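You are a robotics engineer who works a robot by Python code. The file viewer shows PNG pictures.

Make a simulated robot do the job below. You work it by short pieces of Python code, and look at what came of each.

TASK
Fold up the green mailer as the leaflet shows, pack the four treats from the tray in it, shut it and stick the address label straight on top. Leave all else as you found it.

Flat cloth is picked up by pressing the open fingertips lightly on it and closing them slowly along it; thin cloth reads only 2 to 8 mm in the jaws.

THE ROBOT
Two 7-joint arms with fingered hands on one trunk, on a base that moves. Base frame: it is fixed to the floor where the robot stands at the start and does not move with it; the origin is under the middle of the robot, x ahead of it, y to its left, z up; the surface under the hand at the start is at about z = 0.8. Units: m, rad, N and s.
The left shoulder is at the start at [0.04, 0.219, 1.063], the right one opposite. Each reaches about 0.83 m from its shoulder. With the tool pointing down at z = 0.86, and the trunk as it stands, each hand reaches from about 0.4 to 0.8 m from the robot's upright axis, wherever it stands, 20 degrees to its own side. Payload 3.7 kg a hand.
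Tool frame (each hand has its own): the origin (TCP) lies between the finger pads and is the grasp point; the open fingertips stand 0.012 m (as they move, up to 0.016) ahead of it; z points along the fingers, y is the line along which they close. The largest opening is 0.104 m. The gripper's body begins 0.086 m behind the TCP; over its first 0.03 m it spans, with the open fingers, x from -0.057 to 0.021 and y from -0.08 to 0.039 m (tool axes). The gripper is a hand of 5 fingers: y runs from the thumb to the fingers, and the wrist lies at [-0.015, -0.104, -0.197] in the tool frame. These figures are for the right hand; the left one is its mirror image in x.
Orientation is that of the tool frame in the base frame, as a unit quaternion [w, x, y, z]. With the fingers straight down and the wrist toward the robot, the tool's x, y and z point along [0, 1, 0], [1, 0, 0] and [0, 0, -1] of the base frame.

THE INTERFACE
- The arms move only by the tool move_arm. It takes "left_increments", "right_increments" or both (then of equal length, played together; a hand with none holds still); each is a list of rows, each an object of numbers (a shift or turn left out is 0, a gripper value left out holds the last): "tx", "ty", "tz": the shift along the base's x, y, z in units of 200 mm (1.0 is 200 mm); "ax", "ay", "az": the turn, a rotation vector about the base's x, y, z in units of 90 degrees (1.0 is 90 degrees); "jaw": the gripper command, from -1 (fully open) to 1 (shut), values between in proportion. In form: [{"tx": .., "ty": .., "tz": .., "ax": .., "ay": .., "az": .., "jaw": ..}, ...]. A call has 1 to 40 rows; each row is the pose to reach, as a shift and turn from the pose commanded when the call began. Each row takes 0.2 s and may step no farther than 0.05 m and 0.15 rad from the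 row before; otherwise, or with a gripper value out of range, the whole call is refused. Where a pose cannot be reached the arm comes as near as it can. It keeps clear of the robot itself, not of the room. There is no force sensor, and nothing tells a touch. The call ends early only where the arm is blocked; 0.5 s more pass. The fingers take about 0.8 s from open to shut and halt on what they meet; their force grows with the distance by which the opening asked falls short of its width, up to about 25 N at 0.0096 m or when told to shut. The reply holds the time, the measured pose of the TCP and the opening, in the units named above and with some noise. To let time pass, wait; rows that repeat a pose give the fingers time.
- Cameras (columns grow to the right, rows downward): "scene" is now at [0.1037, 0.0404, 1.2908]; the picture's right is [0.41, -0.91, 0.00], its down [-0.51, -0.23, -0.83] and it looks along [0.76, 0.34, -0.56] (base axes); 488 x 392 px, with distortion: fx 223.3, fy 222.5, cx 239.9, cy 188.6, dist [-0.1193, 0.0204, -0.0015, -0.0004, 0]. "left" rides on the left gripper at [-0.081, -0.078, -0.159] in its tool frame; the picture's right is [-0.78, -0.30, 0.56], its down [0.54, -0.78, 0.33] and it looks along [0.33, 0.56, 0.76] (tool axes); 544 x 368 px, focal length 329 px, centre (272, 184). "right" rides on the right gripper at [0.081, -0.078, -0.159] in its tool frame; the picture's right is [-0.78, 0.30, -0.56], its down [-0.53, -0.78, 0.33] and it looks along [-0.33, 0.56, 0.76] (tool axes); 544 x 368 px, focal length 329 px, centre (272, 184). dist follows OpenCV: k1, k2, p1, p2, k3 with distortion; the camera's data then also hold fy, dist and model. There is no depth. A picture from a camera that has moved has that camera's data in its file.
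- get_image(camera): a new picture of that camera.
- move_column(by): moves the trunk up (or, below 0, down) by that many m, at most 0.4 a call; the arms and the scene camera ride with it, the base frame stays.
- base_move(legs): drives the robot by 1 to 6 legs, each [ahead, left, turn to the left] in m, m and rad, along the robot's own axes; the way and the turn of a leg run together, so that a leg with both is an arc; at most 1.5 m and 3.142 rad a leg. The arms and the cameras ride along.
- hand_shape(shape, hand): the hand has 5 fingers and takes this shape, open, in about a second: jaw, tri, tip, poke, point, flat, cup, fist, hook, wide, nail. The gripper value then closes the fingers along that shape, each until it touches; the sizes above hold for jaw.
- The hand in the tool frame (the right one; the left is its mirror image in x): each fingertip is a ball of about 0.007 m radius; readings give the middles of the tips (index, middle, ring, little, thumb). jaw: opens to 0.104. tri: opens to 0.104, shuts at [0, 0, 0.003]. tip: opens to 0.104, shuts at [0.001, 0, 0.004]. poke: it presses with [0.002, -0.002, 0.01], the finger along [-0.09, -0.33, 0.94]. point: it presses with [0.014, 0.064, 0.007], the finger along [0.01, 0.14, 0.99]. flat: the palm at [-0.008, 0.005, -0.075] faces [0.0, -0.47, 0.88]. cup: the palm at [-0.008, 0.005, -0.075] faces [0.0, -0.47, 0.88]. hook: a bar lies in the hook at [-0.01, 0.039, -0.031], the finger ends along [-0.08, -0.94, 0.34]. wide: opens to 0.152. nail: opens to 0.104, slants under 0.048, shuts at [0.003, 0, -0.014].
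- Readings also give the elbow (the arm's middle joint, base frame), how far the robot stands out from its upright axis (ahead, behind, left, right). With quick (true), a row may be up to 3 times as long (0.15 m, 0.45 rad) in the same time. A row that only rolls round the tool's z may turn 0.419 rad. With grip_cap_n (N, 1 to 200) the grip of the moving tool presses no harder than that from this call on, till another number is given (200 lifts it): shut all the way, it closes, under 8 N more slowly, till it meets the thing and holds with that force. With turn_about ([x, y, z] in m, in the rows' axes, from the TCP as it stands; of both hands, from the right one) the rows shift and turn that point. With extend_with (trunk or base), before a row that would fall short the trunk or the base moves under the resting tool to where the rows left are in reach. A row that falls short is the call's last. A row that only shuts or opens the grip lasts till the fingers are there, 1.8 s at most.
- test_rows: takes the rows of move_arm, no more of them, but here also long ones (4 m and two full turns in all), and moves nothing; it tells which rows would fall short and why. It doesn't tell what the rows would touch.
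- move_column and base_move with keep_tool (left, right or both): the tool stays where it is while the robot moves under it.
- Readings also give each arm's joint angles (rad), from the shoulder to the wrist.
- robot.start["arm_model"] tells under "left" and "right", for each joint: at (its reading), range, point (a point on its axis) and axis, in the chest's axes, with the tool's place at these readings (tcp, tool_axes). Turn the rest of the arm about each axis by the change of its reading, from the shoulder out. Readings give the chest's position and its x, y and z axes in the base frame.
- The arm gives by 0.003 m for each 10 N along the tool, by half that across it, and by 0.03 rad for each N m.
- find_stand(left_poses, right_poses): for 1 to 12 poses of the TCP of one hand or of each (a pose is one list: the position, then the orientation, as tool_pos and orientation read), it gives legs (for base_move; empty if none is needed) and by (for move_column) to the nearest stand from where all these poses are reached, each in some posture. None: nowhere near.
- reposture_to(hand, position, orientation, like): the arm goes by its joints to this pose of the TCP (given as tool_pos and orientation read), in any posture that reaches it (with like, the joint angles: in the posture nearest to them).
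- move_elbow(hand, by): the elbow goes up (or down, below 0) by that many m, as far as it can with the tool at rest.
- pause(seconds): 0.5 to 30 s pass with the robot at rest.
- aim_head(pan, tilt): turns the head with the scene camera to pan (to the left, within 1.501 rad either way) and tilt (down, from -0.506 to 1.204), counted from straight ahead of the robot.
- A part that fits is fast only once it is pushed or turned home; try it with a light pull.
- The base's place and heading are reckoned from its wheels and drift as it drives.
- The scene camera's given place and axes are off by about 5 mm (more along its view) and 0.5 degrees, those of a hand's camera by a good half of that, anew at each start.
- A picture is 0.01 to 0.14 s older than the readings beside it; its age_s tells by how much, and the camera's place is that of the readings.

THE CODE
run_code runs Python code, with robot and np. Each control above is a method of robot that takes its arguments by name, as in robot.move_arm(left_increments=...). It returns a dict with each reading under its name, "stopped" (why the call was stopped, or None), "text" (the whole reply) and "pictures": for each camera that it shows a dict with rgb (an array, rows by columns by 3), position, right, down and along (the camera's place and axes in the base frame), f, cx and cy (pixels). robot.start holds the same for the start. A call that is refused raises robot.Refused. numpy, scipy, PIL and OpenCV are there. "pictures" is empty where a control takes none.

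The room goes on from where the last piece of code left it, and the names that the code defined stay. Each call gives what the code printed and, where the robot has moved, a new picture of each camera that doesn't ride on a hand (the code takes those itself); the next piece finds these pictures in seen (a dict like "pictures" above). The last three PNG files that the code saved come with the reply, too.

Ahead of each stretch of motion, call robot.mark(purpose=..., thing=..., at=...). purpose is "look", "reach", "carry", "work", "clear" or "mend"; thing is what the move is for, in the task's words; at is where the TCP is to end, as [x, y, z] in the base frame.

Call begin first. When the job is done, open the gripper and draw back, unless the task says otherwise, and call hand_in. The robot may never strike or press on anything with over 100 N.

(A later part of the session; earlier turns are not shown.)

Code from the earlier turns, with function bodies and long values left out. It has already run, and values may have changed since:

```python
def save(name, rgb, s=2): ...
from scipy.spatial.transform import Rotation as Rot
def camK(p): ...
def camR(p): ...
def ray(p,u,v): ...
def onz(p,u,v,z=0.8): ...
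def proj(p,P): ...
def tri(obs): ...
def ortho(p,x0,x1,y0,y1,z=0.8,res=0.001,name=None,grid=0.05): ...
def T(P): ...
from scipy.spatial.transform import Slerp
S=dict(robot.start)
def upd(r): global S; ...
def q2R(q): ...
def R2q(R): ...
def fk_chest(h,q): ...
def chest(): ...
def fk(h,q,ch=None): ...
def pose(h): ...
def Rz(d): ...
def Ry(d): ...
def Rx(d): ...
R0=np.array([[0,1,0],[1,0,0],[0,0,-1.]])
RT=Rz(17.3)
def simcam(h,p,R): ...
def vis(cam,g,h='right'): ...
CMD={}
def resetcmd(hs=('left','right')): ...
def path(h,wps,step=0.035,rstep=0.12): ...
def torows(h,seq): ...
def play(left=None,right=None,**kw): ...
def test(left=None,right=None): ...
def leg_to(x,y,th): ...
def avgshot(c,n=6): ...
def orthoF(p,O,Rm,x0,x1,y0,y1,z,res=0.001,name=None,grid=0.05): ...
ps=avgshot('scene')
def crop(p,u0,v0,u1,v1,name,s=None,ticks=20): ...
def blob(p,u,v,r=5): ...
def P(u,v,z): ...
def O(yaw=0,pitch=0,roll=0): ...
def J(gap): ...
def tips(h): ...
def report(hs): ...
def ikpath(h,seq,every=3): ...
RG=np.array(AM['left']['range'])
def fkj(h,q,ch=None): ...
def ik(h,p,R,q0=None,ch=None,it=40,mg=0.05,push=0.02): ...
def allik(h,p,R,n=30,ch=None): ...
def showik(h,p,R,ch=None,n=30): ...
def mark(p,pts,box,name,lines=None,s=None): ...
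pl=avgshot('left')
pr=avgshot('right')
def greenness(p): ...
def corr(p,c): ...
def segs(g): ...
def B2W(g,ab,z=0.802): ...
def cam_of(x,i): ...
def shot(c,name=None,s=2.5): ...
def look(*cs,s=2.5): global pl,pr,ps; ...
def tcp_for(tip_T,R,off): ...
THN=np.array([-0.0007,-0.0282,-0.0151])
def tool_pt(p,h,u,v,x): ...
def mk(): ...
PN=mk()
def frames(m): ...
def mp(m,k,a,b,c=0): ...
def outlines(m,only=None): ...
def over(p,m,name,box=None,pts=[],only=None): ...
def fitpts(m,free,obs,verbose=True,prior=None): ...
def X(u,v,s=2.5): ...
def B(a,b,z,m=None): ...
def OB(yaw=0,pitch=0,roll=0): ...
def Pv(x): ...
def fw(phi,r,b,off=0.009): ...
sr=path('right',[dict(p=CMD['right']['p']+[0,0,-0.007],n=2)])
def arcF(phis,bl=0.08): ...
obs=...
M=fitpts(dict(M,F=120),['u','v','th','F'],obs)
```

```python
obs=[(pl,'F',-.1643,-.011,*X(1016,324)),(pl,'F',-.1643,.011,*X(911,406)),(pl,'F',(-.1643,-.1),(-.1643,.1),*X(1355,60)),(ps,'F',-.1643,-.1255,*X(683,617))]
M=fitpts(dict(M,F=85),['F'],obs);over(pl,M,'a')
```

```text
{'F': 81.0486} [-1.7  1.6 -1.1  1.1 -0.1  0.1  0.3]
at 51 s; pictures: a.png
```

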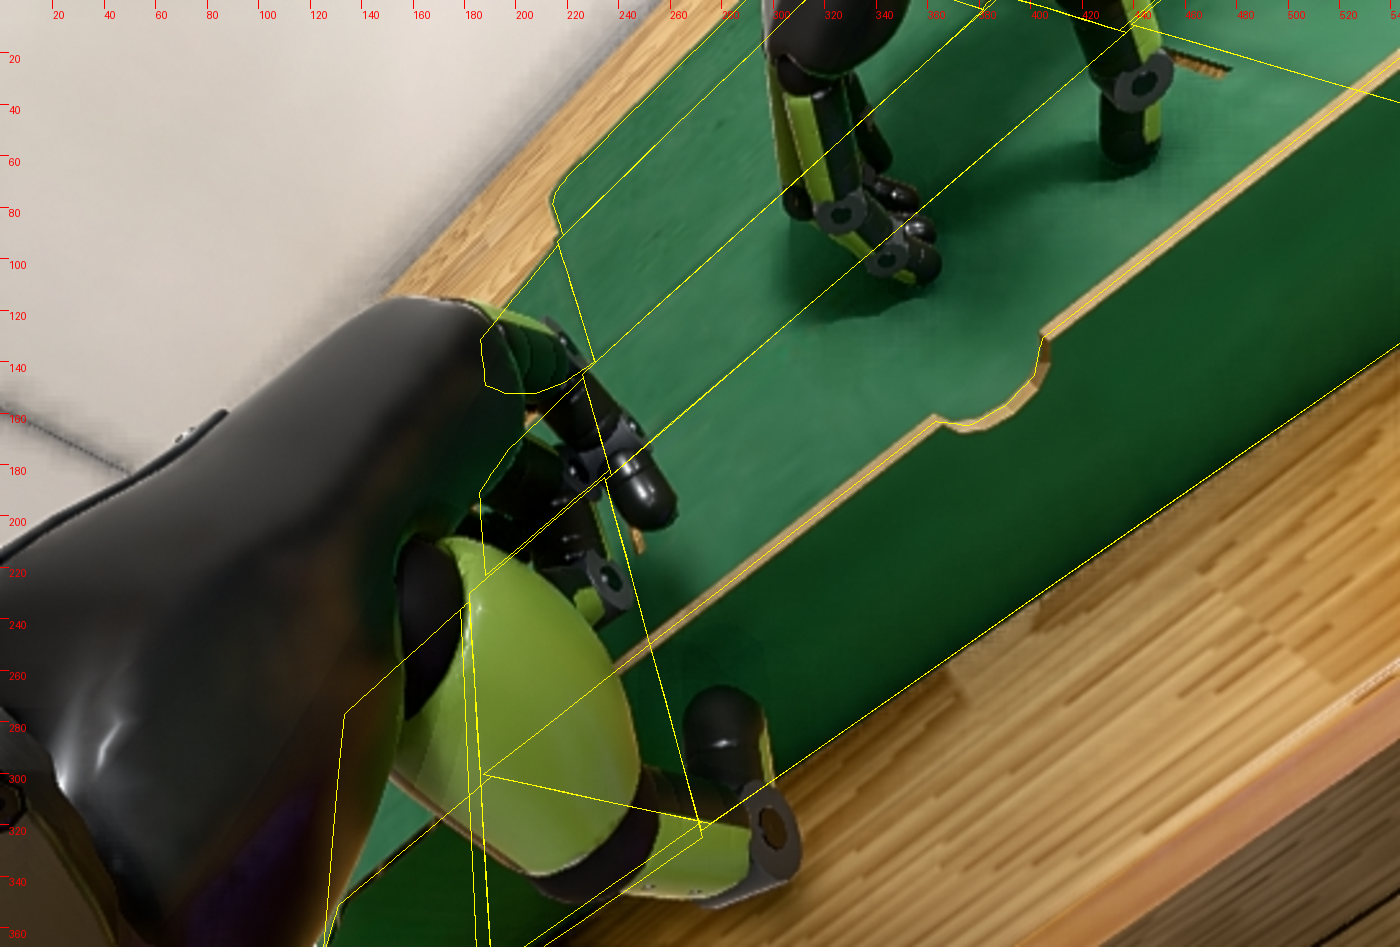

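```python
play(left=path('left',arcF([92,108,123,135])))
pr=shot('right','right');pl=shot('left')
play(left=path('left',arcF([122,104,86,78])));look('left','scene')
```

```text
left T [0.5746 0.6186 0.847 ] err mm [-2.1 -1.3  2.7] rot [0.1 0.4 0.1] gap 0.0408 q [ 0.46  0.68 -0.65  2.    0.44 -1.27  0.61] elb [0.25 0.85 0.96]
    index [0.5992 0.6124 0.8627] thumb [0.5449 0.6225 0.8601] tool [-0.0012, 0.0266, -0.0136] [-0.0021, -0.0287, -0.0155]
left T [0.5118 0.6225 0.8614] err mm [-0.8 -1.3  2.8] rot [ 0.3 -0.   0. ] gap 0.0402 q [ 0.2   0.82 -0.6   2.29  0.21 -1.17  0.78] elb [0.19 0.89 0.97]
    index [0.5336 0.6167 0.881 ] thumb [0.4816 0.6276 0.8695] tool [-0.0012, 0.0266, -0.0136] [-0.001, -0.0277, -0.0153]
at 54 s; pictures: scene, right.png, left.png, scene.png
```

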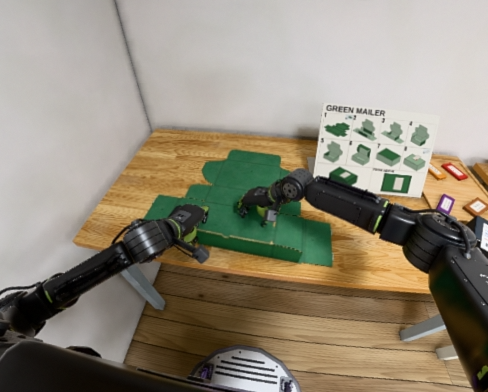

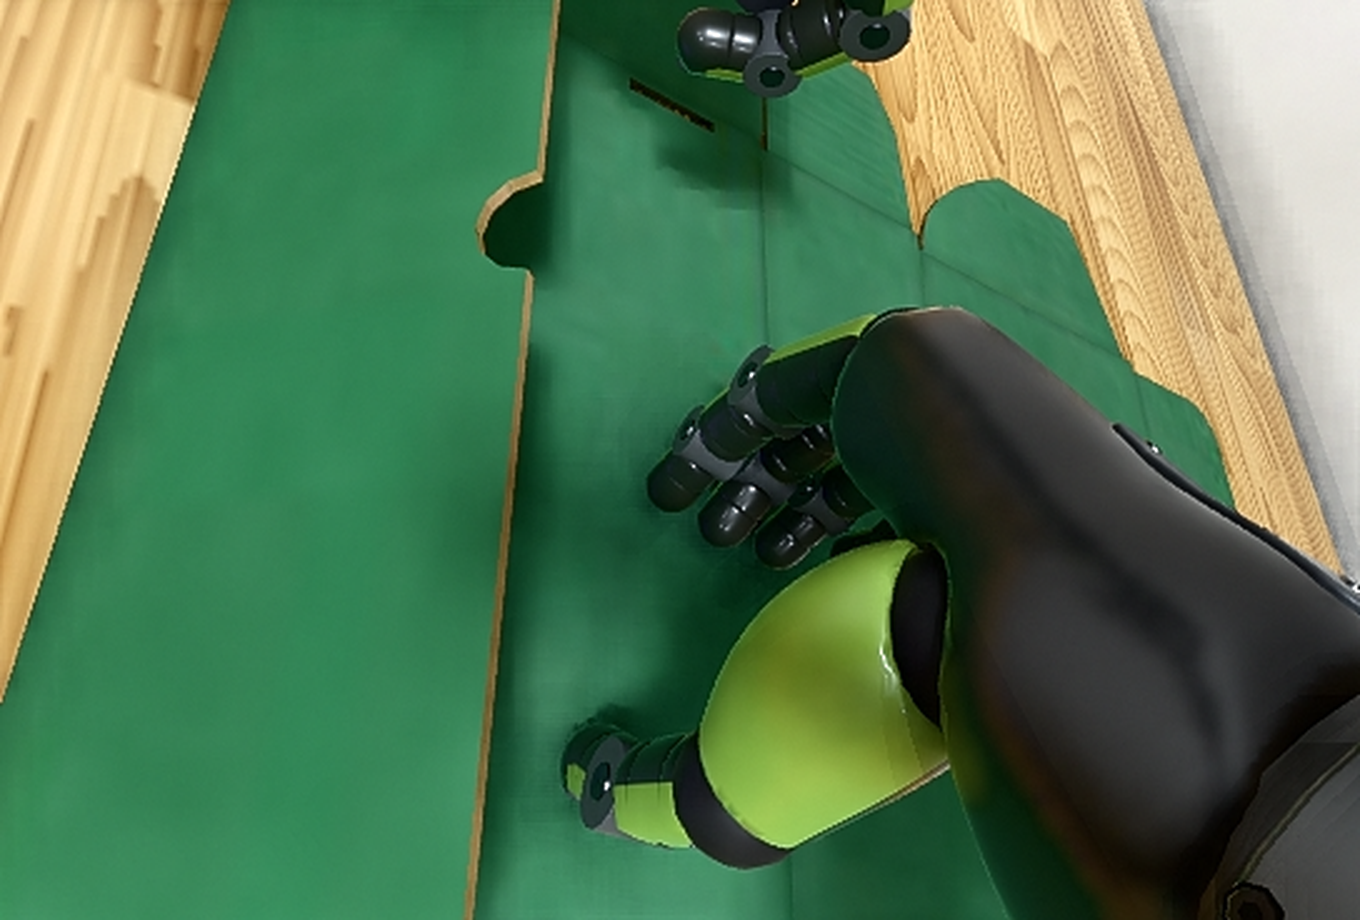

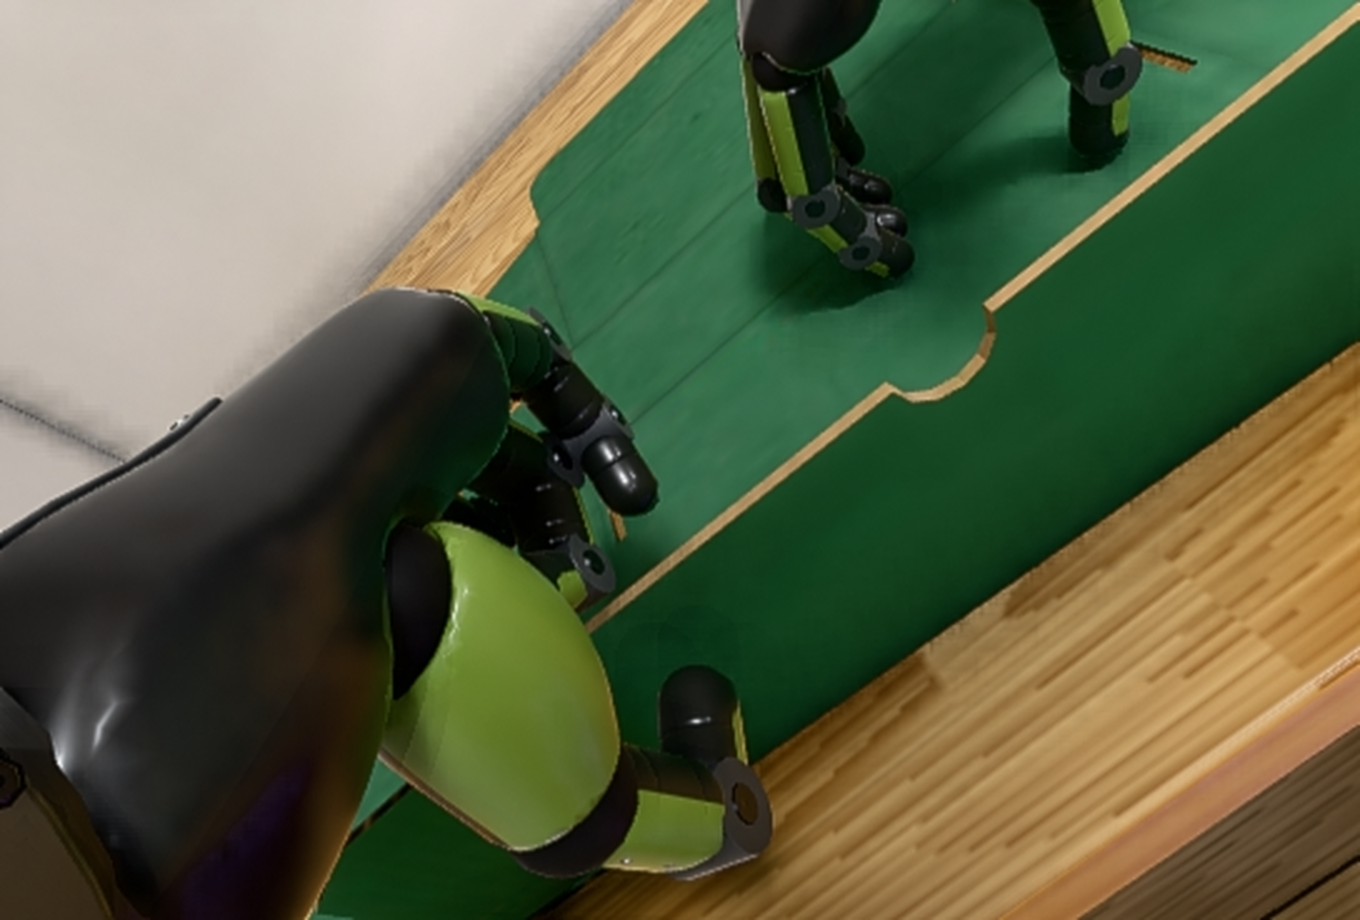

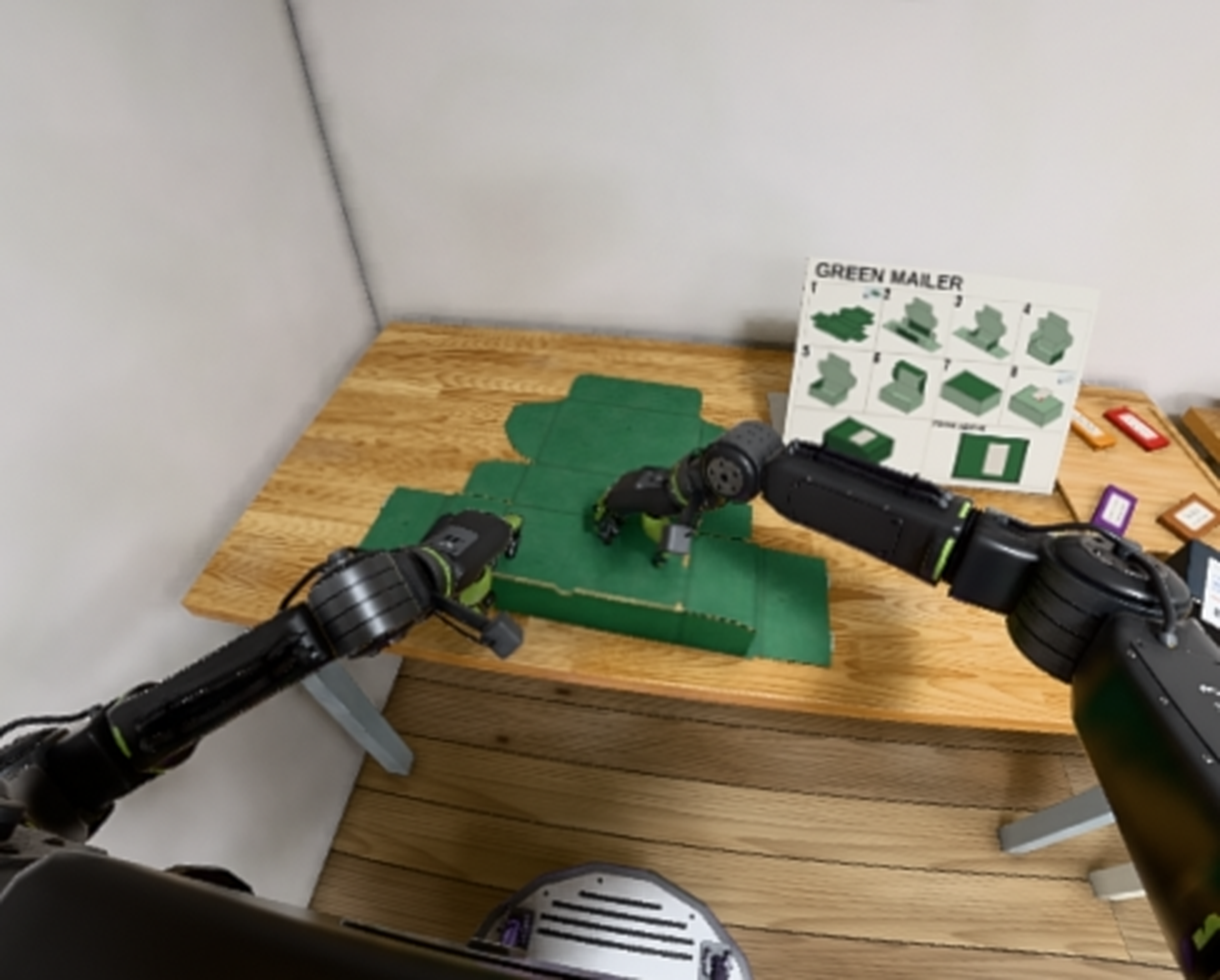

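```python
print(fitpts(dict(M,F=135),['F'],[(pr,'F',-.1643,-.011,*X(528,272)),(pr,'F',-.1643,.011,*X(540,178))])['F'])
M=fitpts(dict(M,F=85),['F'],[(pl,'F',-.1643,-.011,*X(989,305)),(pl,'F',-.1643,.011,*X(890,386)),(pl,'F',(-.1643,-.1),(-.1643,.1),*X(1355,12))])
for nm,(u,v,x_) in dict(PIP=(815,207,.016),DIP=(861,252,.014),K=(778,72,.018),thIP=(1108,75,.010),thMP=(1070,0,0.0),midPIP=(770,195,-0.008)).items():
    print(nm,tool_pt(pl,'right',*X(u,v),x_))
print('own cam');pr=avgshot('right')
for nm,(u,v,x_) in dict(PIP=(748,375,.016),DIP=(688,432,.014),thIP=(602,775,.010),thMP=(725,790,0.002),thB=(820,690,0.002),K=(880,380,0.008)).items():
    print(nm,tool_pt(pr,'right',*X(u,v),x_))
print('left nail')
for nm,(u,v,x_) in dict(PIP=(558,338,-.009),DIP=(615,415,-.009),mPIP=(568,455,0.002),mDIP=(592,560,0.002),thMP=(600,790,-0.002)).items():
    print(nm,tool_pt(pl,'left',*X(u,v),x_))
print(S['right_fingertips'],S['left_fingertips'])
```

```text
{'F': 135.1638} [ 0.9  0.5 -0.1 -0.9]
135.16375238860942
{'F': 87.1845} [-2.1  2.3 -1.9  1.6  0.1]
PIP [ 0.016   0.0436 -0.0374]
DIP [ 0.014   0.0409 -0.012 ]
K [ 0.018   0.0293 -0.0814]
thIP [ 0.01   -0.0418 -0.021 ]
thMP [ 0.     -0.0407 -0.0417]
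midPIP [-0.008   0.0602 -0.0356]
own cam
PIP [ 0.016   0.0419 -0.038 ]
DIP [ 0.014   0.0381 -0.0141]
thIP [ 0.01   -0.0429 -0.0235]
thMP [ 0.002  -0.043  -0.0496]
thB [ 0.002  -0.0284 -0.0668]
K [ 0.008   0.0276 -0.0722]
left nail
PIP [-0.009   0.0564 -0.0376]
DIP [-0.009   0.0399 -0.0231]
mPIP [ 0.002   0.0326 -0.0299]
mDIP [ 0.002   0.004  -0.0319]
thMP [-0.002  -0.0452 -0.0525]
[[0.0055, 0.0337, 0.004], [-0.0109, 0.0341, 0.0045], [-0.0265, 0.0354, -0.0005], [-0.0426, 0.0373, -0.0119], [0.0003, -0.035, 0.0031]] [[-0.0012, 0.0266, -0.0136], [0.01, -0.0038, -0.0461], [0.0252, -0.0081, -0.0566], [0.0363, -0.0085, -0.0619], [-0.001, -0.0277, -0.0153]]
at 54 s; pictures: none, as the robot has not moved
```

```python
def handsph(h,j,shape='jaw'):
    g=(1-j)/2*0.104;L=[];I=lambda *v:np.interp(g,[0,.055,.104],v)
    def chain(nm,pts,rs):
        for a,b,r0,r1 in zip(pts[:-1],pts[1:],rs[:-1],rs[1:]):
            for s in np.linspace(0,1,4)[:-1]:L.append((nm if (s==0 and a is pts[0]) else nm+'_',np.array(a)+(np.array(b)-a)*s,r0+(r1-r0)*s))
        L.append((nm+'_',np.array(pts[-1]),rs[-1]))
    for i,(nm,x,xk,z,zk,bul) in enumerate(zip(['ix','mi','ri','li'],[.006,-.011,-.028,-.043],[.010,-.010,-.028,-.046],[.004,.004,0,-.014],[-.081,-.081,-.083,-.09],[0,.009,.005,0])):
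        if shape=='jaw' or(shape=='tip' and i==0):
            x=x if shape=='jaw' else 0.001
            chain(nm,[[x,g/2+.007,z],[x,I(.021,.040,.053)+bul*.4,z-.016],[x,I(.035,.043,.046)+bul,z-.041],[xk,.029,zk]],[.007,.008,.009,.012])
        else: chain(nm+'c',[[x,-.005,z-.05],[x,.004,z-.036],[x,.03,z-.034],[xk,.029,zk]],[.007,.008,.009,.012])
    chain('th',[[0,-g/2-.008,.003],[0,I(-.022,-.043,-.060),-.022],[0,I(-.032,-.043,-.052),-.05],[0,I(-.036,-.040,-.046),-.075],[0,-.05,-.10]],[.008,.010,.012,.02,.021])
    for x in(.004,-.018,-.040):chain('palm_',[[x,.021,-.088],[x*.8-.003,-.045,-.125]],[.018,.021])
    chain('wr_',[[-.015,-.055,-.135],[-.015,-.08,-.165],[-.015,-.104,-.197]],[.03,.036,.05])
    chain('cam_',[[.081,-.078,-.159],[.05,-.085,-.175],[0,-.09,-.18]],[.024,.012,.012])
    C=np.array([l[1] for l in L]);C[:,0]*=1 if h=='right' else -1
    return [l[0] for l in L],C,np.array([l[2] for l in L])
def world_sph(h,p,R,j,shape='jaw',q=None):
    n,C,r=handsph(h,j,shape);W=(C@R.T+p)@RT
    if q is not None:
        pts=fkj(h,q)[2]@RT;E=np.linspace(pts[5],pts[3],7)[1:];n=n+['arm_']*6;W=np.vstack([W,E]);r=np.r_[r,[.042]*4,.055,.06]
    return n,W,r
def pdist(W,R,t,ol):
    Q=(W-t)@R;ol=np.array(ol,float);d=np.full(len(W),9.);ins=np.zeros(len(W),bool)
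    for a,b in zip(ol,np.roll(ol,-1,0)):
        e=b-a;s=np.clip((Q[:,:2]-a)@e/(e@e),0,1);d=np.minimum(d,np.linalg.norm(Q[:,:2]-a-s[:,None]*e,axis=1))
        ins^=((a[1]>Q[:,1])!=(b[1]>Q[:,1]))&(Q[:,0]<e[0]*(Q[:,1]-a[1])/(e[1]+1e-12)+a[0])
    d[ins]=0;return np.hypot(d,Q[:,2])
LEAF=(Ry(-58),np.array([0.797,0.295,0.80]),[(0,0),(0.31,0),(0.31,-0.42),(0,-0.42)])
def clear(h,p,R,j,m,shape='jaw',q=None,other=None,thr=0.008):
    n,W,r=world_sph(h,p,R,j,shape,q);out=[];F=frames(m) if m else {}
    items=[(k,pdist(W,*F[k],PN[k][3])-r-0.0013) for k in F]+[('table',np.where(W[:,0]+r>0.443,W[:,2]-r-0.8,9)),('leaf',pdist(W,*LEAF)-r),('wall',1.08-W[:,1]-r)]
    if other is not None:
        n2,W2,r2=other;items.append(('other',(np.linalg.norm(W[:,None]-W2[None],axis=2)-r[:,None]-r2[None]).min(1)-0.015))
    for k,d in items:
        seen_={}
        for i in np.nonzero(d<thr)[0]:
            if n[i] not in seen_ or d[i]<seen_[n[i]]:seen_[n[i]]=d[i]
        if seen_:out.append(k+':'+','.join('%s %.0f'%(a,b*1000) for a,b in sorted(seen_.items(),key=lambda x:x[1])[:4]))
    return ' | '.join(out)
MIDL=np.array([0.0112,0.0585,0.0038])
def straddleL(m,a,b,gam,beta,delta,off=0.009,panel='L'):
    Rp,tp=frames(m)[panel];er,ev,n=Rp.T
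    Rd=Rot.from_rotvec(ev*np.radians(delta)).as_matrix();er2,n2=Rd@er,Rd@n
    g,be=np.radians([gam,beta]);f=-np.cos(g)*ev+np.sin(g)*er2;z=np.cos(be)*f+np.sin(be)*n2;y=-np.cos(be)*n2+np.sin(be)*f
    R=RT@np.array([np.cross(y,z),y,z]).T;return tcp_for(Rp@[a,b,-off]+tp,R,MIDL),R
def rigid(m,Rm,c,sh=np.zeros(3)):
    """rotate blank by Rm about point c (table frame), then shift"""
    Rb,t=frames(m)['base'];Rn=Rm@Rb;tn=Rm@(t-c)+c+sh;e=Rot.from_matrix(Rn).as_euler('ZYX',degrees=True)
    return dict(m,th=e[0],tilt=e[1],roll=e[2],u=tn[0],v=tn[1],z=tn[2])
Mf=dict(M,u=0.54,v=0.525,th=0)
c1,c2=mp(Mf,'base',.075,-.2988),mp(Mf,'base',.39,-.105);Ml=rigid(Mf,Rot.from_rotvec((c2-c1)/np.linalg.norm(c2-c1)*np.radians(9)).as_matrix(),c1);print(Ml)
q=None
for nm,m,a,b,gam,de,off in [('pre',Ml,.225,.205,30,0,.016),('in',Ml,.262,.14,30,0,.014)]+[(ph,dict(Mf,B=ph),.262,.14,np.interp(ph,[10,80],[30,0]),np.interp(ph,[60,140],[0,25]),.009) for ph in(12,30,50,70,90,110,125,140)]:
    p,R=straddleL(m,a,b,gam,24,de,off)
    if q is None:showik('left',p,R);o=[x for x in allik('left',p,R) if x[1][5]<0];q=max(o,key=lambda x:x[0])[1]
    q,e=ik('left',p,R,q);print(nm,np.round(T(p),3),'e%.3f'%e,np.round(q,2),clear('left',p,R,-1,m,q=q))
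```

```text
{'u': np.float64(0.5418953724057526), 'v': np.float64(0.5219192863373991), 'th': np.float64(0.31589029375270755), 'F': np.float64(87.18446764967979), 'tilt': np.float64(4.701967946967923), 'roll': np.float64(7.6827220458718495), 'z': np.float64(0.8479592984324799)}
Traceback (most recent call last):
  File "code40", line 57, in <module>
    if q is None:showik('left',p,R);o=[x for x in allik('left',p,R) if x[1][5]<0];q=max(o,key=lambda x:x[0])[1]
                                                                                    ~~~^^^^^^^^^^^^^^^^^^^^^
ValueError: max() iterable argument is empty
at 54 s; pictures: none, as the robot has not moved
```

```python
WR={'left':np.array([0.015,-0.104,-0.197]),'right':np.array([-0.015,-0.104,-0.197])}
shl=fkj('left',S['left_joint angles'])[2][1];print(T(shl))
for gam in(30,45,60):
  for be,de in((24,0),(10,0),(10,20)):
    p,R=straddleL(Ml,.262,.14,gam,be,de,.012);w=p+R@WR['left'];print(gam,be,de,T(w),np.linalg.norm(w-shl));showik('left',p,R,n=20)
```

```text
[0.1255 0.6622 1.1837]
30 24 0 [0.6818 0.8664 0.9383] 0.6414036791124382
30 10 0 [0.6982 0.8385 0.9923] 0.6290647919440967
30 10 20 [0.7505 0.8344 1.02  ] 0.6686580489183617
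45 24 0 [0.6307 0.826  0.9371] 0.585549349540532
    left j6+1 10 margin 0.68 [ 0.95  0.6  -1.08  0.72 -0.65  0.67 -1.63] elb [0.35 0.83 1.03]
    left j6-1 8 margin 0.68 [ 0.83  0.51 -0.64  0.72  2.02 -0.79  1.65] elb [0.35 0.81 1.  ]
45 10 0 [0.652  0.8018 0.9912] 0.5777116255917312
    left j6+1 15 margin 0.77 [ 1.06  0.6  -1.14  0.8  -1.14  0.69 -1.12] elb [0.37 0.83 1.06]
    left j6-1 5 margin 0.77 [ 0.95  0.54 -0.82  0.8   1.71 -0.8   2.07] elb [0.36 0.81 1.03]
45 10 20 [0.7084 0.7957 1.0343] 0.6163310826375693
60 24 0 [0.5917 0.774  0.9333] 0.5408345377233493
    left j6+1 12 margin 1.07 [ 0.83  0.69 -1.07  1.1  -1.1   0.19 -1.09] elb [0.32 0.85 1.02]
    left j6-1 8 margin 0.83 [ 0.76  0.66 -0.92  1.1   1.83 -0.25  2.17] elb [0.31 0.84 1.  ]
60 10 0 [0.6167 0.7547 0.9877] 0.5368899979547427
    left j6+1 13 margin 1.10 [ 1.05  0.7  -1.3   1.13 -1.76  0.38 -0.25] elb [0.35 0.85 1.06]
    left j6-1 6 margin 0.54 [ 0.65  0.31 -0.17  1.13  0.83 -0.9   2.46] elb [0.33 0.75 0.95]
60 10 20 [0.6762 0.747  1.0425] 0.5747685926571362
    left j6+1 10 margin 0.79 [ 1.35  0.55 -1.64  0.83 -1.29  0.69 -0.32] elb [0.4  0.81 1.12]
    left j6-1 6 margin 0.41 [ 0.95  0.    0.39  0.83  0.2  -1.31  2.38] elb [0.39 0.67 1.01]
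at 54 s; pictures: none, as the robot has not moved
```

```python
def foldL(m,ph,off=.009):
    return straddleL(dict(m,B=ph),.268,.142,np.interp(ph,[10,80],[42,0]),18,np.interp(ph,[60,140],[0,25]),off)
q=np.array([0.9,0.53,-0.75,0.78,1.85,-0.8,1.9])
for nm,m,(p,R) in [('pre',Ml,straddleL(Ml,.235,.215,42,18,0,.016)),('in',Ml,straddleL(Ml,.268,.142,42,18,0,.014))]+[(ph,dict(Mf,B=ph),foldL(Mf,ph)) for ph in(12,30,50,70,90,110,125,142)]:
    q,e=ik('left',p,R,q);print(nm,np.round(T(p),3),'e%.3f'%e,np.round(q,2),clear('left',p,R,-1,m,q=q))
# right hand: pinch, lift, pin
def onpanel(m,k,a,b,c,Rloc):
    Rp,tp=frames(m)[k];return RT@(Rp@[a,b,c]+tp),RT@Rp@Rloc
RW=Ry(-90)@R0   # tool axes relative to an upright front wall
q=None
for nm,m in(('pinch',M),('lift',Ml),('down',dict(Mf,tilt=-6,z=0.81))):
    p,R=onpanel(m,'F',-.143,.10,0,RW);q,e=ik('right',p,R,q);print(nm,T(p),'e%.3f'%e,np.round(q,2),clear('right',p,R,J(.003),m,q=q))
oth=world_sph('left',*foldL(Mf,88),-1)
p,R=Pv(B(.015,.04,.8145,Mf)),O(65);q,e=ik('right',p,R,q);print('pin',e,np.round(q,2),clear('right',p,R,J(.055),dict(Mf,B=88),q=q,other=oth))
p,R=Pv(B(0,-.255,.8145,Mf)),O(10);q,e=ik('right',p,R,q);print('pin2',e,np.round(q,2),clear('right',p,R,-1,dict(Mf,B=142),q=q,other=oth))
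```

```text
pre [0.774 0.755 0.899] e0.000 [ 0.88  0.63 -0.64  0.67  1.97 -0.98  1.68] 
in [0.807 0.682 0.889] e0.000 [ 0.95  0.47 -0.69  0.57  1.92 -0.89  1.69] EBl:palm__ 7 | Dl:ix_ 4,ix 6,mi 6,mi_ 7
12 [0.789 0.691 0.884] e0.001 [ 0.98  0.34 -0.41  0.13  2.17 -1.09  1.01] Dl:ix_ -1,ix 1,mi 1,mi_ 2 | table:li_ 0,palm_ 3,ri_ 6
30 [0.759 0.691 0.934] e0.004 [ 1.03  0.37 -0.37  0.08  2.19 -1.32  0.69] Dl:ix_ -1,mi 1,ix 1,mi_ 2
50 [0.709 0.691 0.977] e0.000 [ 0.91  0.48 -0.35  0.43  2.21 -1.43  0.52] Dl:ix_ -1,mi 1,ix 1,mi_ 2
70 [0.647 0.69  1.004] e0.000 [ 0.71  0.63 -0.3   0.9   2.21 -1.4   0.42] Dl:ix_ 0,mi 1,ri 1,ri_ 1
90 [0.578 0.689 1.009] e0.000 [ 0.45  0.75 -0.18  1.28  2.24 -1.32  0.29] Dl:ri -0,ri_ -0,li_ -0,mi 1
110 [0.51  0.689 0.988] e0.000 [ 0.15  0.76 -0.    1.49  2.32 -1.29  0.01] Dl:li_ -4,ri -2,ri_ -2,li -2
125 [0.466 0.689 0.957] e0.000 [-0.02  0.7   0.11  1.54  2.34 -1.35 -0.24] Dl:li_ -6,li -5,ri -4,ri_ -4
142 [0.426 0.689 0.909] e0.000 [-0.12  0.6   0.17  1.48  2.34 -1.48 -0.56] Dl:li_ -9,li -7,ri -5,ri_ -5
pinch [0.5043 0.6479 0.8639] e0.000 [ 1.03 -0.34 -1.49  1.3   0.31 -1.7   1.56] F:ri 0,li 0,ix 0,mi 0
lift [0.4638 0.6123 0.9293] e0.000 [ 1.06 -0.17 -1.35  1.73  0.43 -1.85  1.58] F:ri 0,ix 0,mi 0,li 0
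down [0.4499 0.625  0.8628] e0.000 [ 1.   -0.26 -1.63  1.6   0.23 -1.84  1.68] F:ix 0,ri 0,li 0,mi 0
pin 8.501131477448986e-06 [ 1.33  0.13 -1.82  1.37  1.22 -0.63  0.27] base:ix 0,mi 0,th 0,ri 4 | B:li_ 1,li 5 | L:li_ 2,palm_ 5 | table:ix 3,mi 3,th 3,ri 7
pin2 7.092605108243085e-07 [ 1.2   0.9  -1.72  2.01  0.51 -1.01  1.29] Ir:ix 0,mi 0,th 0,ri 4 | table:ix 3,mi 3,th 3,ri 7
at 54 s; pictures: none, as the robot has not moved
```

```python
SH={'left':'nail','right':'jaw'}
def check(left=None,right=None,m=None,every=1,thr=0.008,shapes=None,q0=None):
    seqs={h:list(s) for h,s in (('left',left),('right',right)) if s};n=max(len(s) for s in seqs.values());sh=dict(SH,**(shapes or {}))
    sh={h:'tip' if s in('nail','tip') else s for h,s in sh.items()}
    Q={h:np.array((q0 or {}).get(h,S[h+'_joint angles'])) for h in CMD}
    for i in range(n):
        st={h:(seqs[h][min(i,len(seqs[h])-1)] if h in seqs else (CMD[h]['p'],CMD[h]['R'],CMD[h]['j'])) for h in CMD};E={}
        for h in seqs:Q[h],E[h]=ik(h,*st[h][:2],Q[h])
        mm=m(i) if callable(m) else m
        for h in seqs:
            if i>=len(seqs[h]) and not callable(m):continue
            o='left' if h=='right' else 'right';c=clear(h,*st[h],mm,sh[h],Q[h],world_sph(o,*st[o],sh[o],Q[o]),thr)
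            mg=min((Q[h]-RG[:,0]).min(),(RG[:,1]-Q[h]).min())
            if c or E[h]>1e-3 or mg<0.12 or i==len(seqs[h])-1:print(h[0],i,np.round(T(st[h][0]),3),('ERR %.3f'%E[h]) if E[h]>1e-3 else '',np.round(Q[h],2) if (mg<0.12 or i==len(seqs[h])-1) else '',c)
    return Q
Mf=dict(M,u=0.532,v=0.512,th=0)
c1,c2=mp(Mf,'base',.075,-.2988),mp(Mf,'base',.39,-.105);Ml=rigid(Mf,Rot.from_rotvec((c2-c1)/np.linalg.norm(c2-c1)*np.radians(9.5)).as_matrix(),c1)
def foldL(m,ph,off=.009):
    return straddleL(dict(m,B=ph),.268,.142,np.interp(ph,[35,95],[44,0]),16,np.interp(ph,[60,140],[0,20]),off)
pp,Rp=straddleL(Ml,.232,.235,44,16,0,.016)
Rm_=Slerp([0,1],Rot.from_matrix([CMD['left']['R'],Rp]))
print(np.degrees(Rot.from_matrix(Rp@CMD['left']['R'].T).magnitude()))
sl=path('left',[dict(p=CMD['left']['p']+P(0,0.005,0.05),n=2),dict(p=P(0.66,0.76,0.95),R=Rm_(0.5).as_matrix(),j=-1,rstep=0.14),dict(p=pp,R=Rp,rstep=0.14)])
pg,Rg=onpanel(M,'F',-.143,.055,0,RW)
sr=path('right',[dict(p=CMD['right']['p']+P(0,0,0.035),n=2),dict(p=P(0.57,0.50,0.92),R=OB(35),n=5),dict(p=pg+[0,0,0.05],R=Rg,j=J(.045),n=7),dict(p=pg,n=3)])
check(sl,sr,M);r=test(left=sl,right=sr)
```

```text
158.93355785668604
l 0 [0.513 0.626 0.884]   F:th 7
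r 0 [0.609 0.483 0.821]   base:ix 7,mi 7,th 7
r 16 [0.501 0.603 0.864]  [ 1.23 -0.2  -1.68  1.51  0.56 -1.66  1.78] 
l 21 [0.765 0.759 0.906]  [ 0.73  0.48 -0.02  0.86  1.33 -1.18  1.85] 
every row is in reach
left fingertips at the last pose, as now bent (base frame): [[0.496, 0.958, 0.879], [0.459, 0.966, 0.906], [0.443, 0.956, 0.908], [0.432, 0.949, 0.907], [0.489, 0.959, 0.934]]
right fingertips at the last pose, as now bent (base frame): [[0.331, 0.739, 0.862], [0.335, 0.722, 0.862], [0.34, 0.707, 0.866], [0.345, 0.692, 0.878], [0.266, 0.717, 0.859]]
at 54 s; pictures: scene
```

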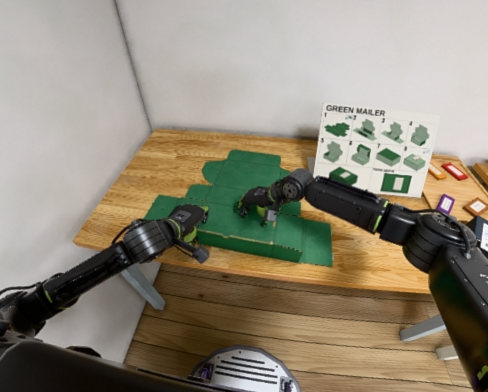

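```python
robot.mark(purpose='reach',thing='front wall and lid of the green mailer',at=pg.tolist())
if play(left=sl,right=sr):
    r=upd(robot.hand_shape(shape='jaw',hand='left'));SH['left']='jaw';CMD['left']['j']=-1.
    look('left','right','scene')
```

```text
left T [0.7654 0.7575 0.9069] err mm [ 0.8 -1.4  1.2] rot [-0.5  0.  -0.1] gap 0.1023 q [ 0.72  0.44  0.06  0.89  1.25 -1.22  1.87] elb [0.33 0.8  0.98]
    index [0.7735 0.7521 0.8495] thumb [0.7611 0.76   0.9658] tool [-0.0004, 0.0582, 0.0024] [-0.0004, -0.0591, 0.0025]
right T [0.5009 0.6032 0.8637] err mm [-0.5  0.2 -0.2] rot [0.1 0.1 0.1] gap 0.0449 q [ 1.19 -0.18 -1.64  1.53  0.52 -1.7   1.74] elb [0.41 0.3  1.07]
    index [0.5311 0.6075 0.8614] thumb [0.4716 0.6046 0.8594] tool [0.0061, 0.0297, 0.0037] [-0.0004, -0.0295, 0.0029]
at 60 s; pictures: scene, left.png, right.png, scene.png
```

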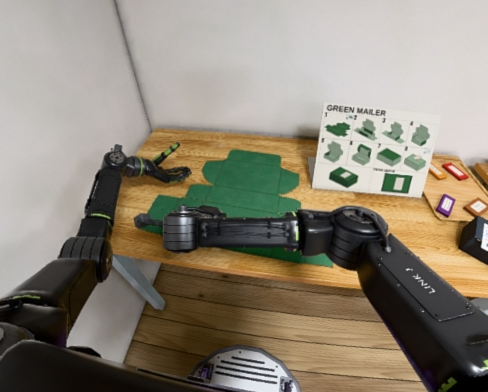

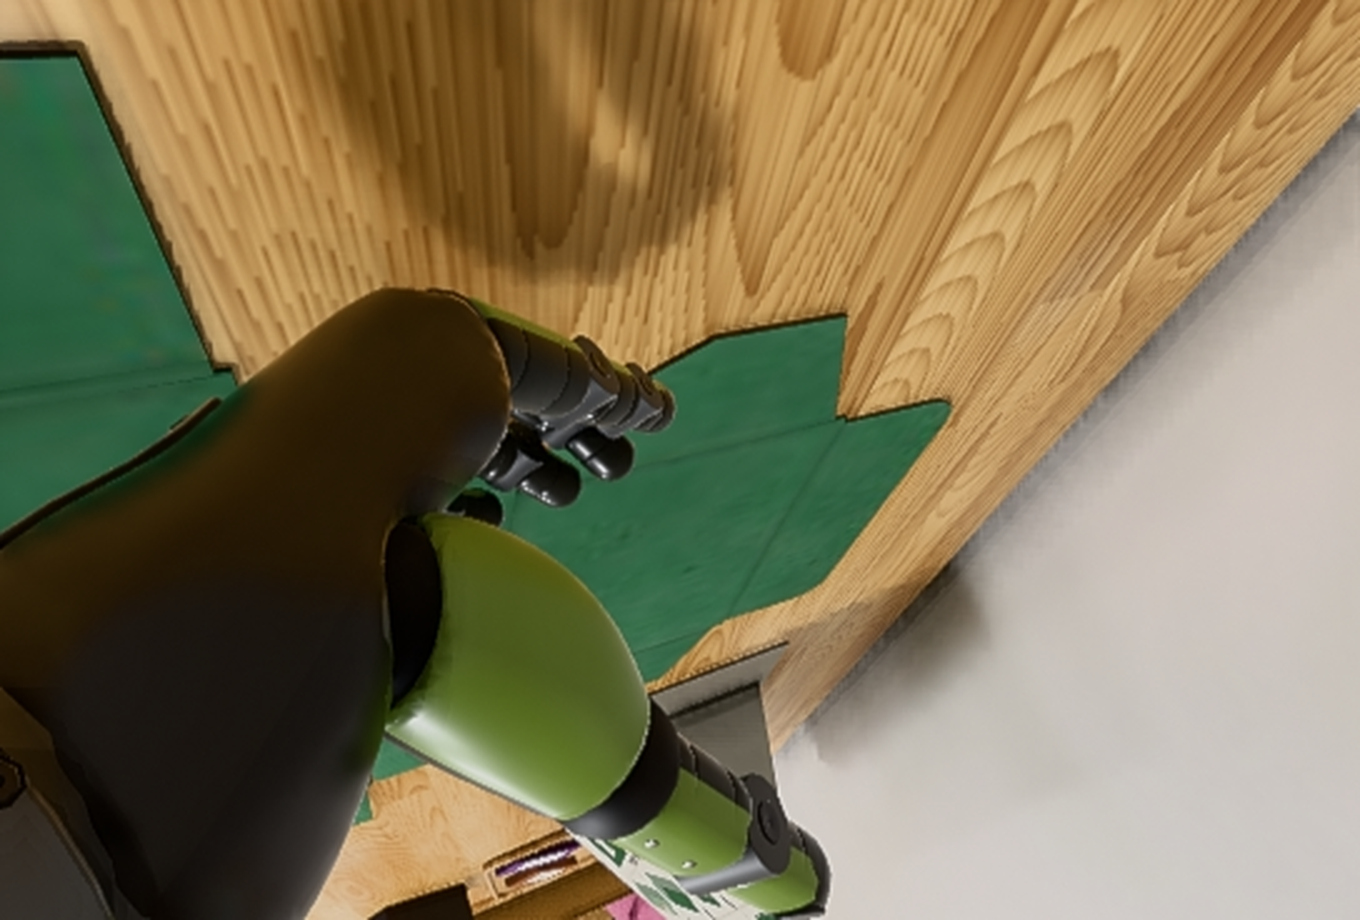

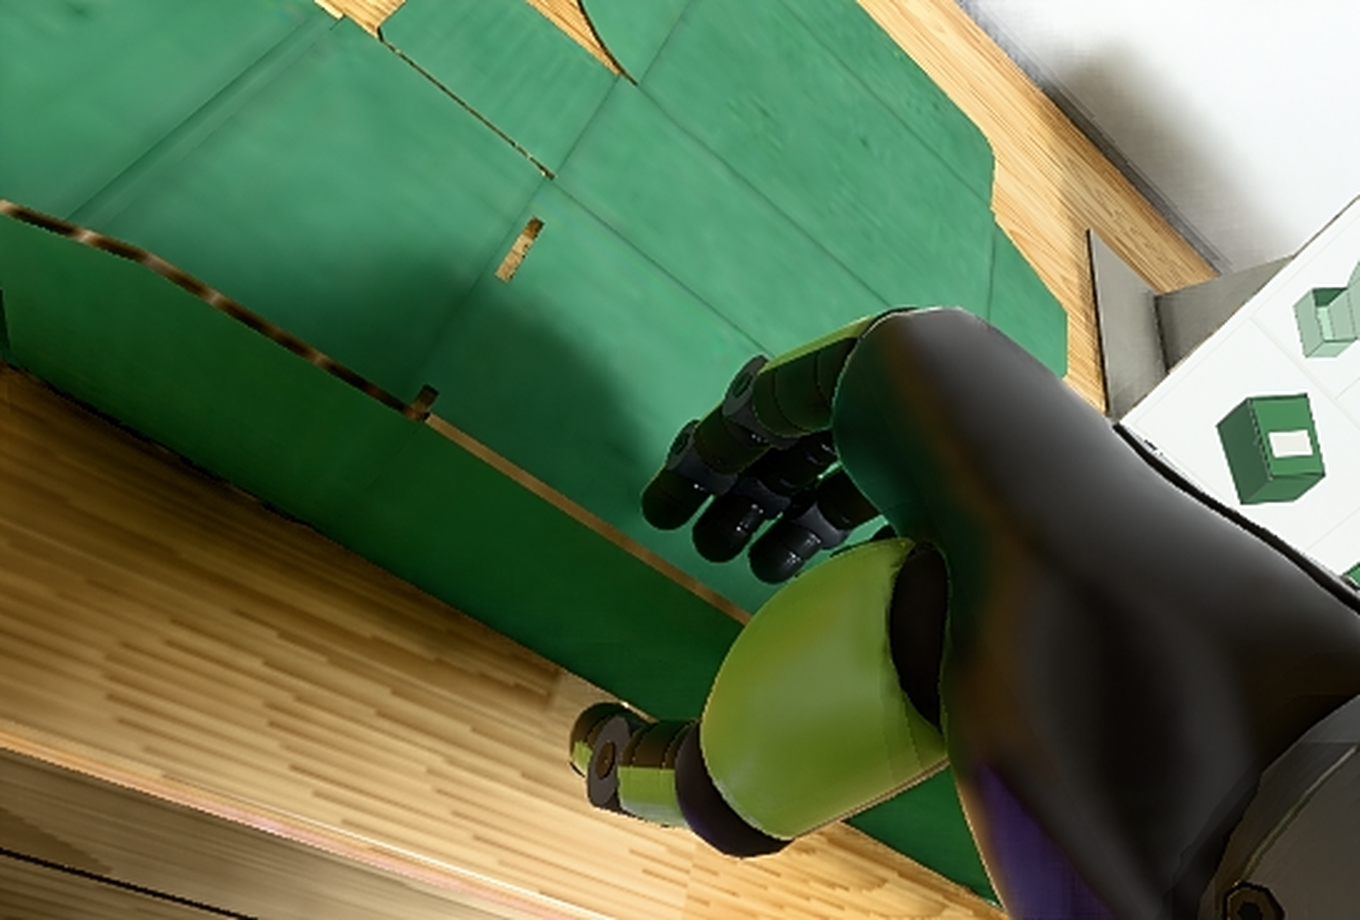

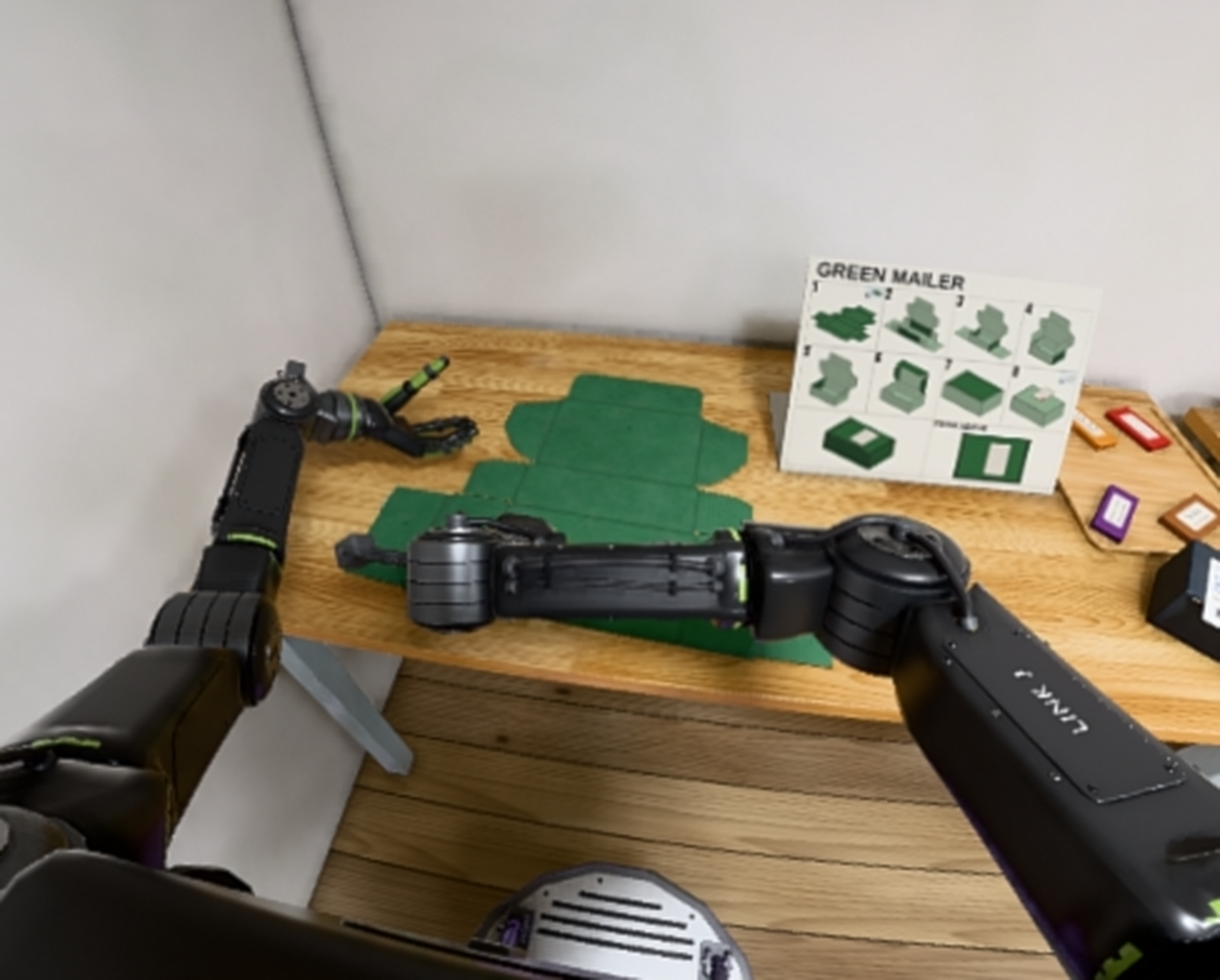

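```python
p2,R2=onpanel(Ml,'F',-.143,.055,0,RW)
robot.mark(purpose='work',thing='green mailer (tip it up by the front wall)',at=p2.tolist())
play(right=path('right',[dict(j=1,n=1)]),grip_cap_n=18)
sr=path('right',[dict(p=p2,R=R2,n=7)])
if test(right=sr)['text'].startswith('every'):
    play(right=sr);look('left','right','scene')
```

```text
right T [0.5009 0.6033 0.8635] err mm [-0.6  0.3 -0.4] rot [0.  0.2 0.2] gap 0.0 q [ 1.19 -0.18 -1.64  1.53  0.52 -1.7   1.74] elb [0.41 0.3  1.07]
    index [0.505  0.6096 0.8597] thumb [0.4911 0.604  0.8599] tool [0.0065, 0.0036, 0.004] [0.0001, -0.01, 0.0031]
every row is in reach
right fingertips at the last pose, as now bent (base frame): [[0.272, 0.672, 0.923], [0.277, 0.656, 0.921], [0.282, 0.639, 0.921], [0.286, 0.623, 0.932], [0.261, 0.662, 0.924]]
right T [0.4576 0.5534 0.928 ] err mm [ 1.5 -0.4  1.4] rot [ 0.1 -0.3 -0.1] gap 0.0 q [ 1.22  0.05 -1.48  1.96  0.63 -1.78  1.78] elb [0.42 0.23 1.08]
    index [0.461  0.5617 0.9255] thumb [0.4482 0.5548 0.9257] tool [0.0079, 0.0035, 0.0035] [0.001, -0.0093, 0.0028]
at 64 s; pictures: scene, left.png, right.png, scene.png
```

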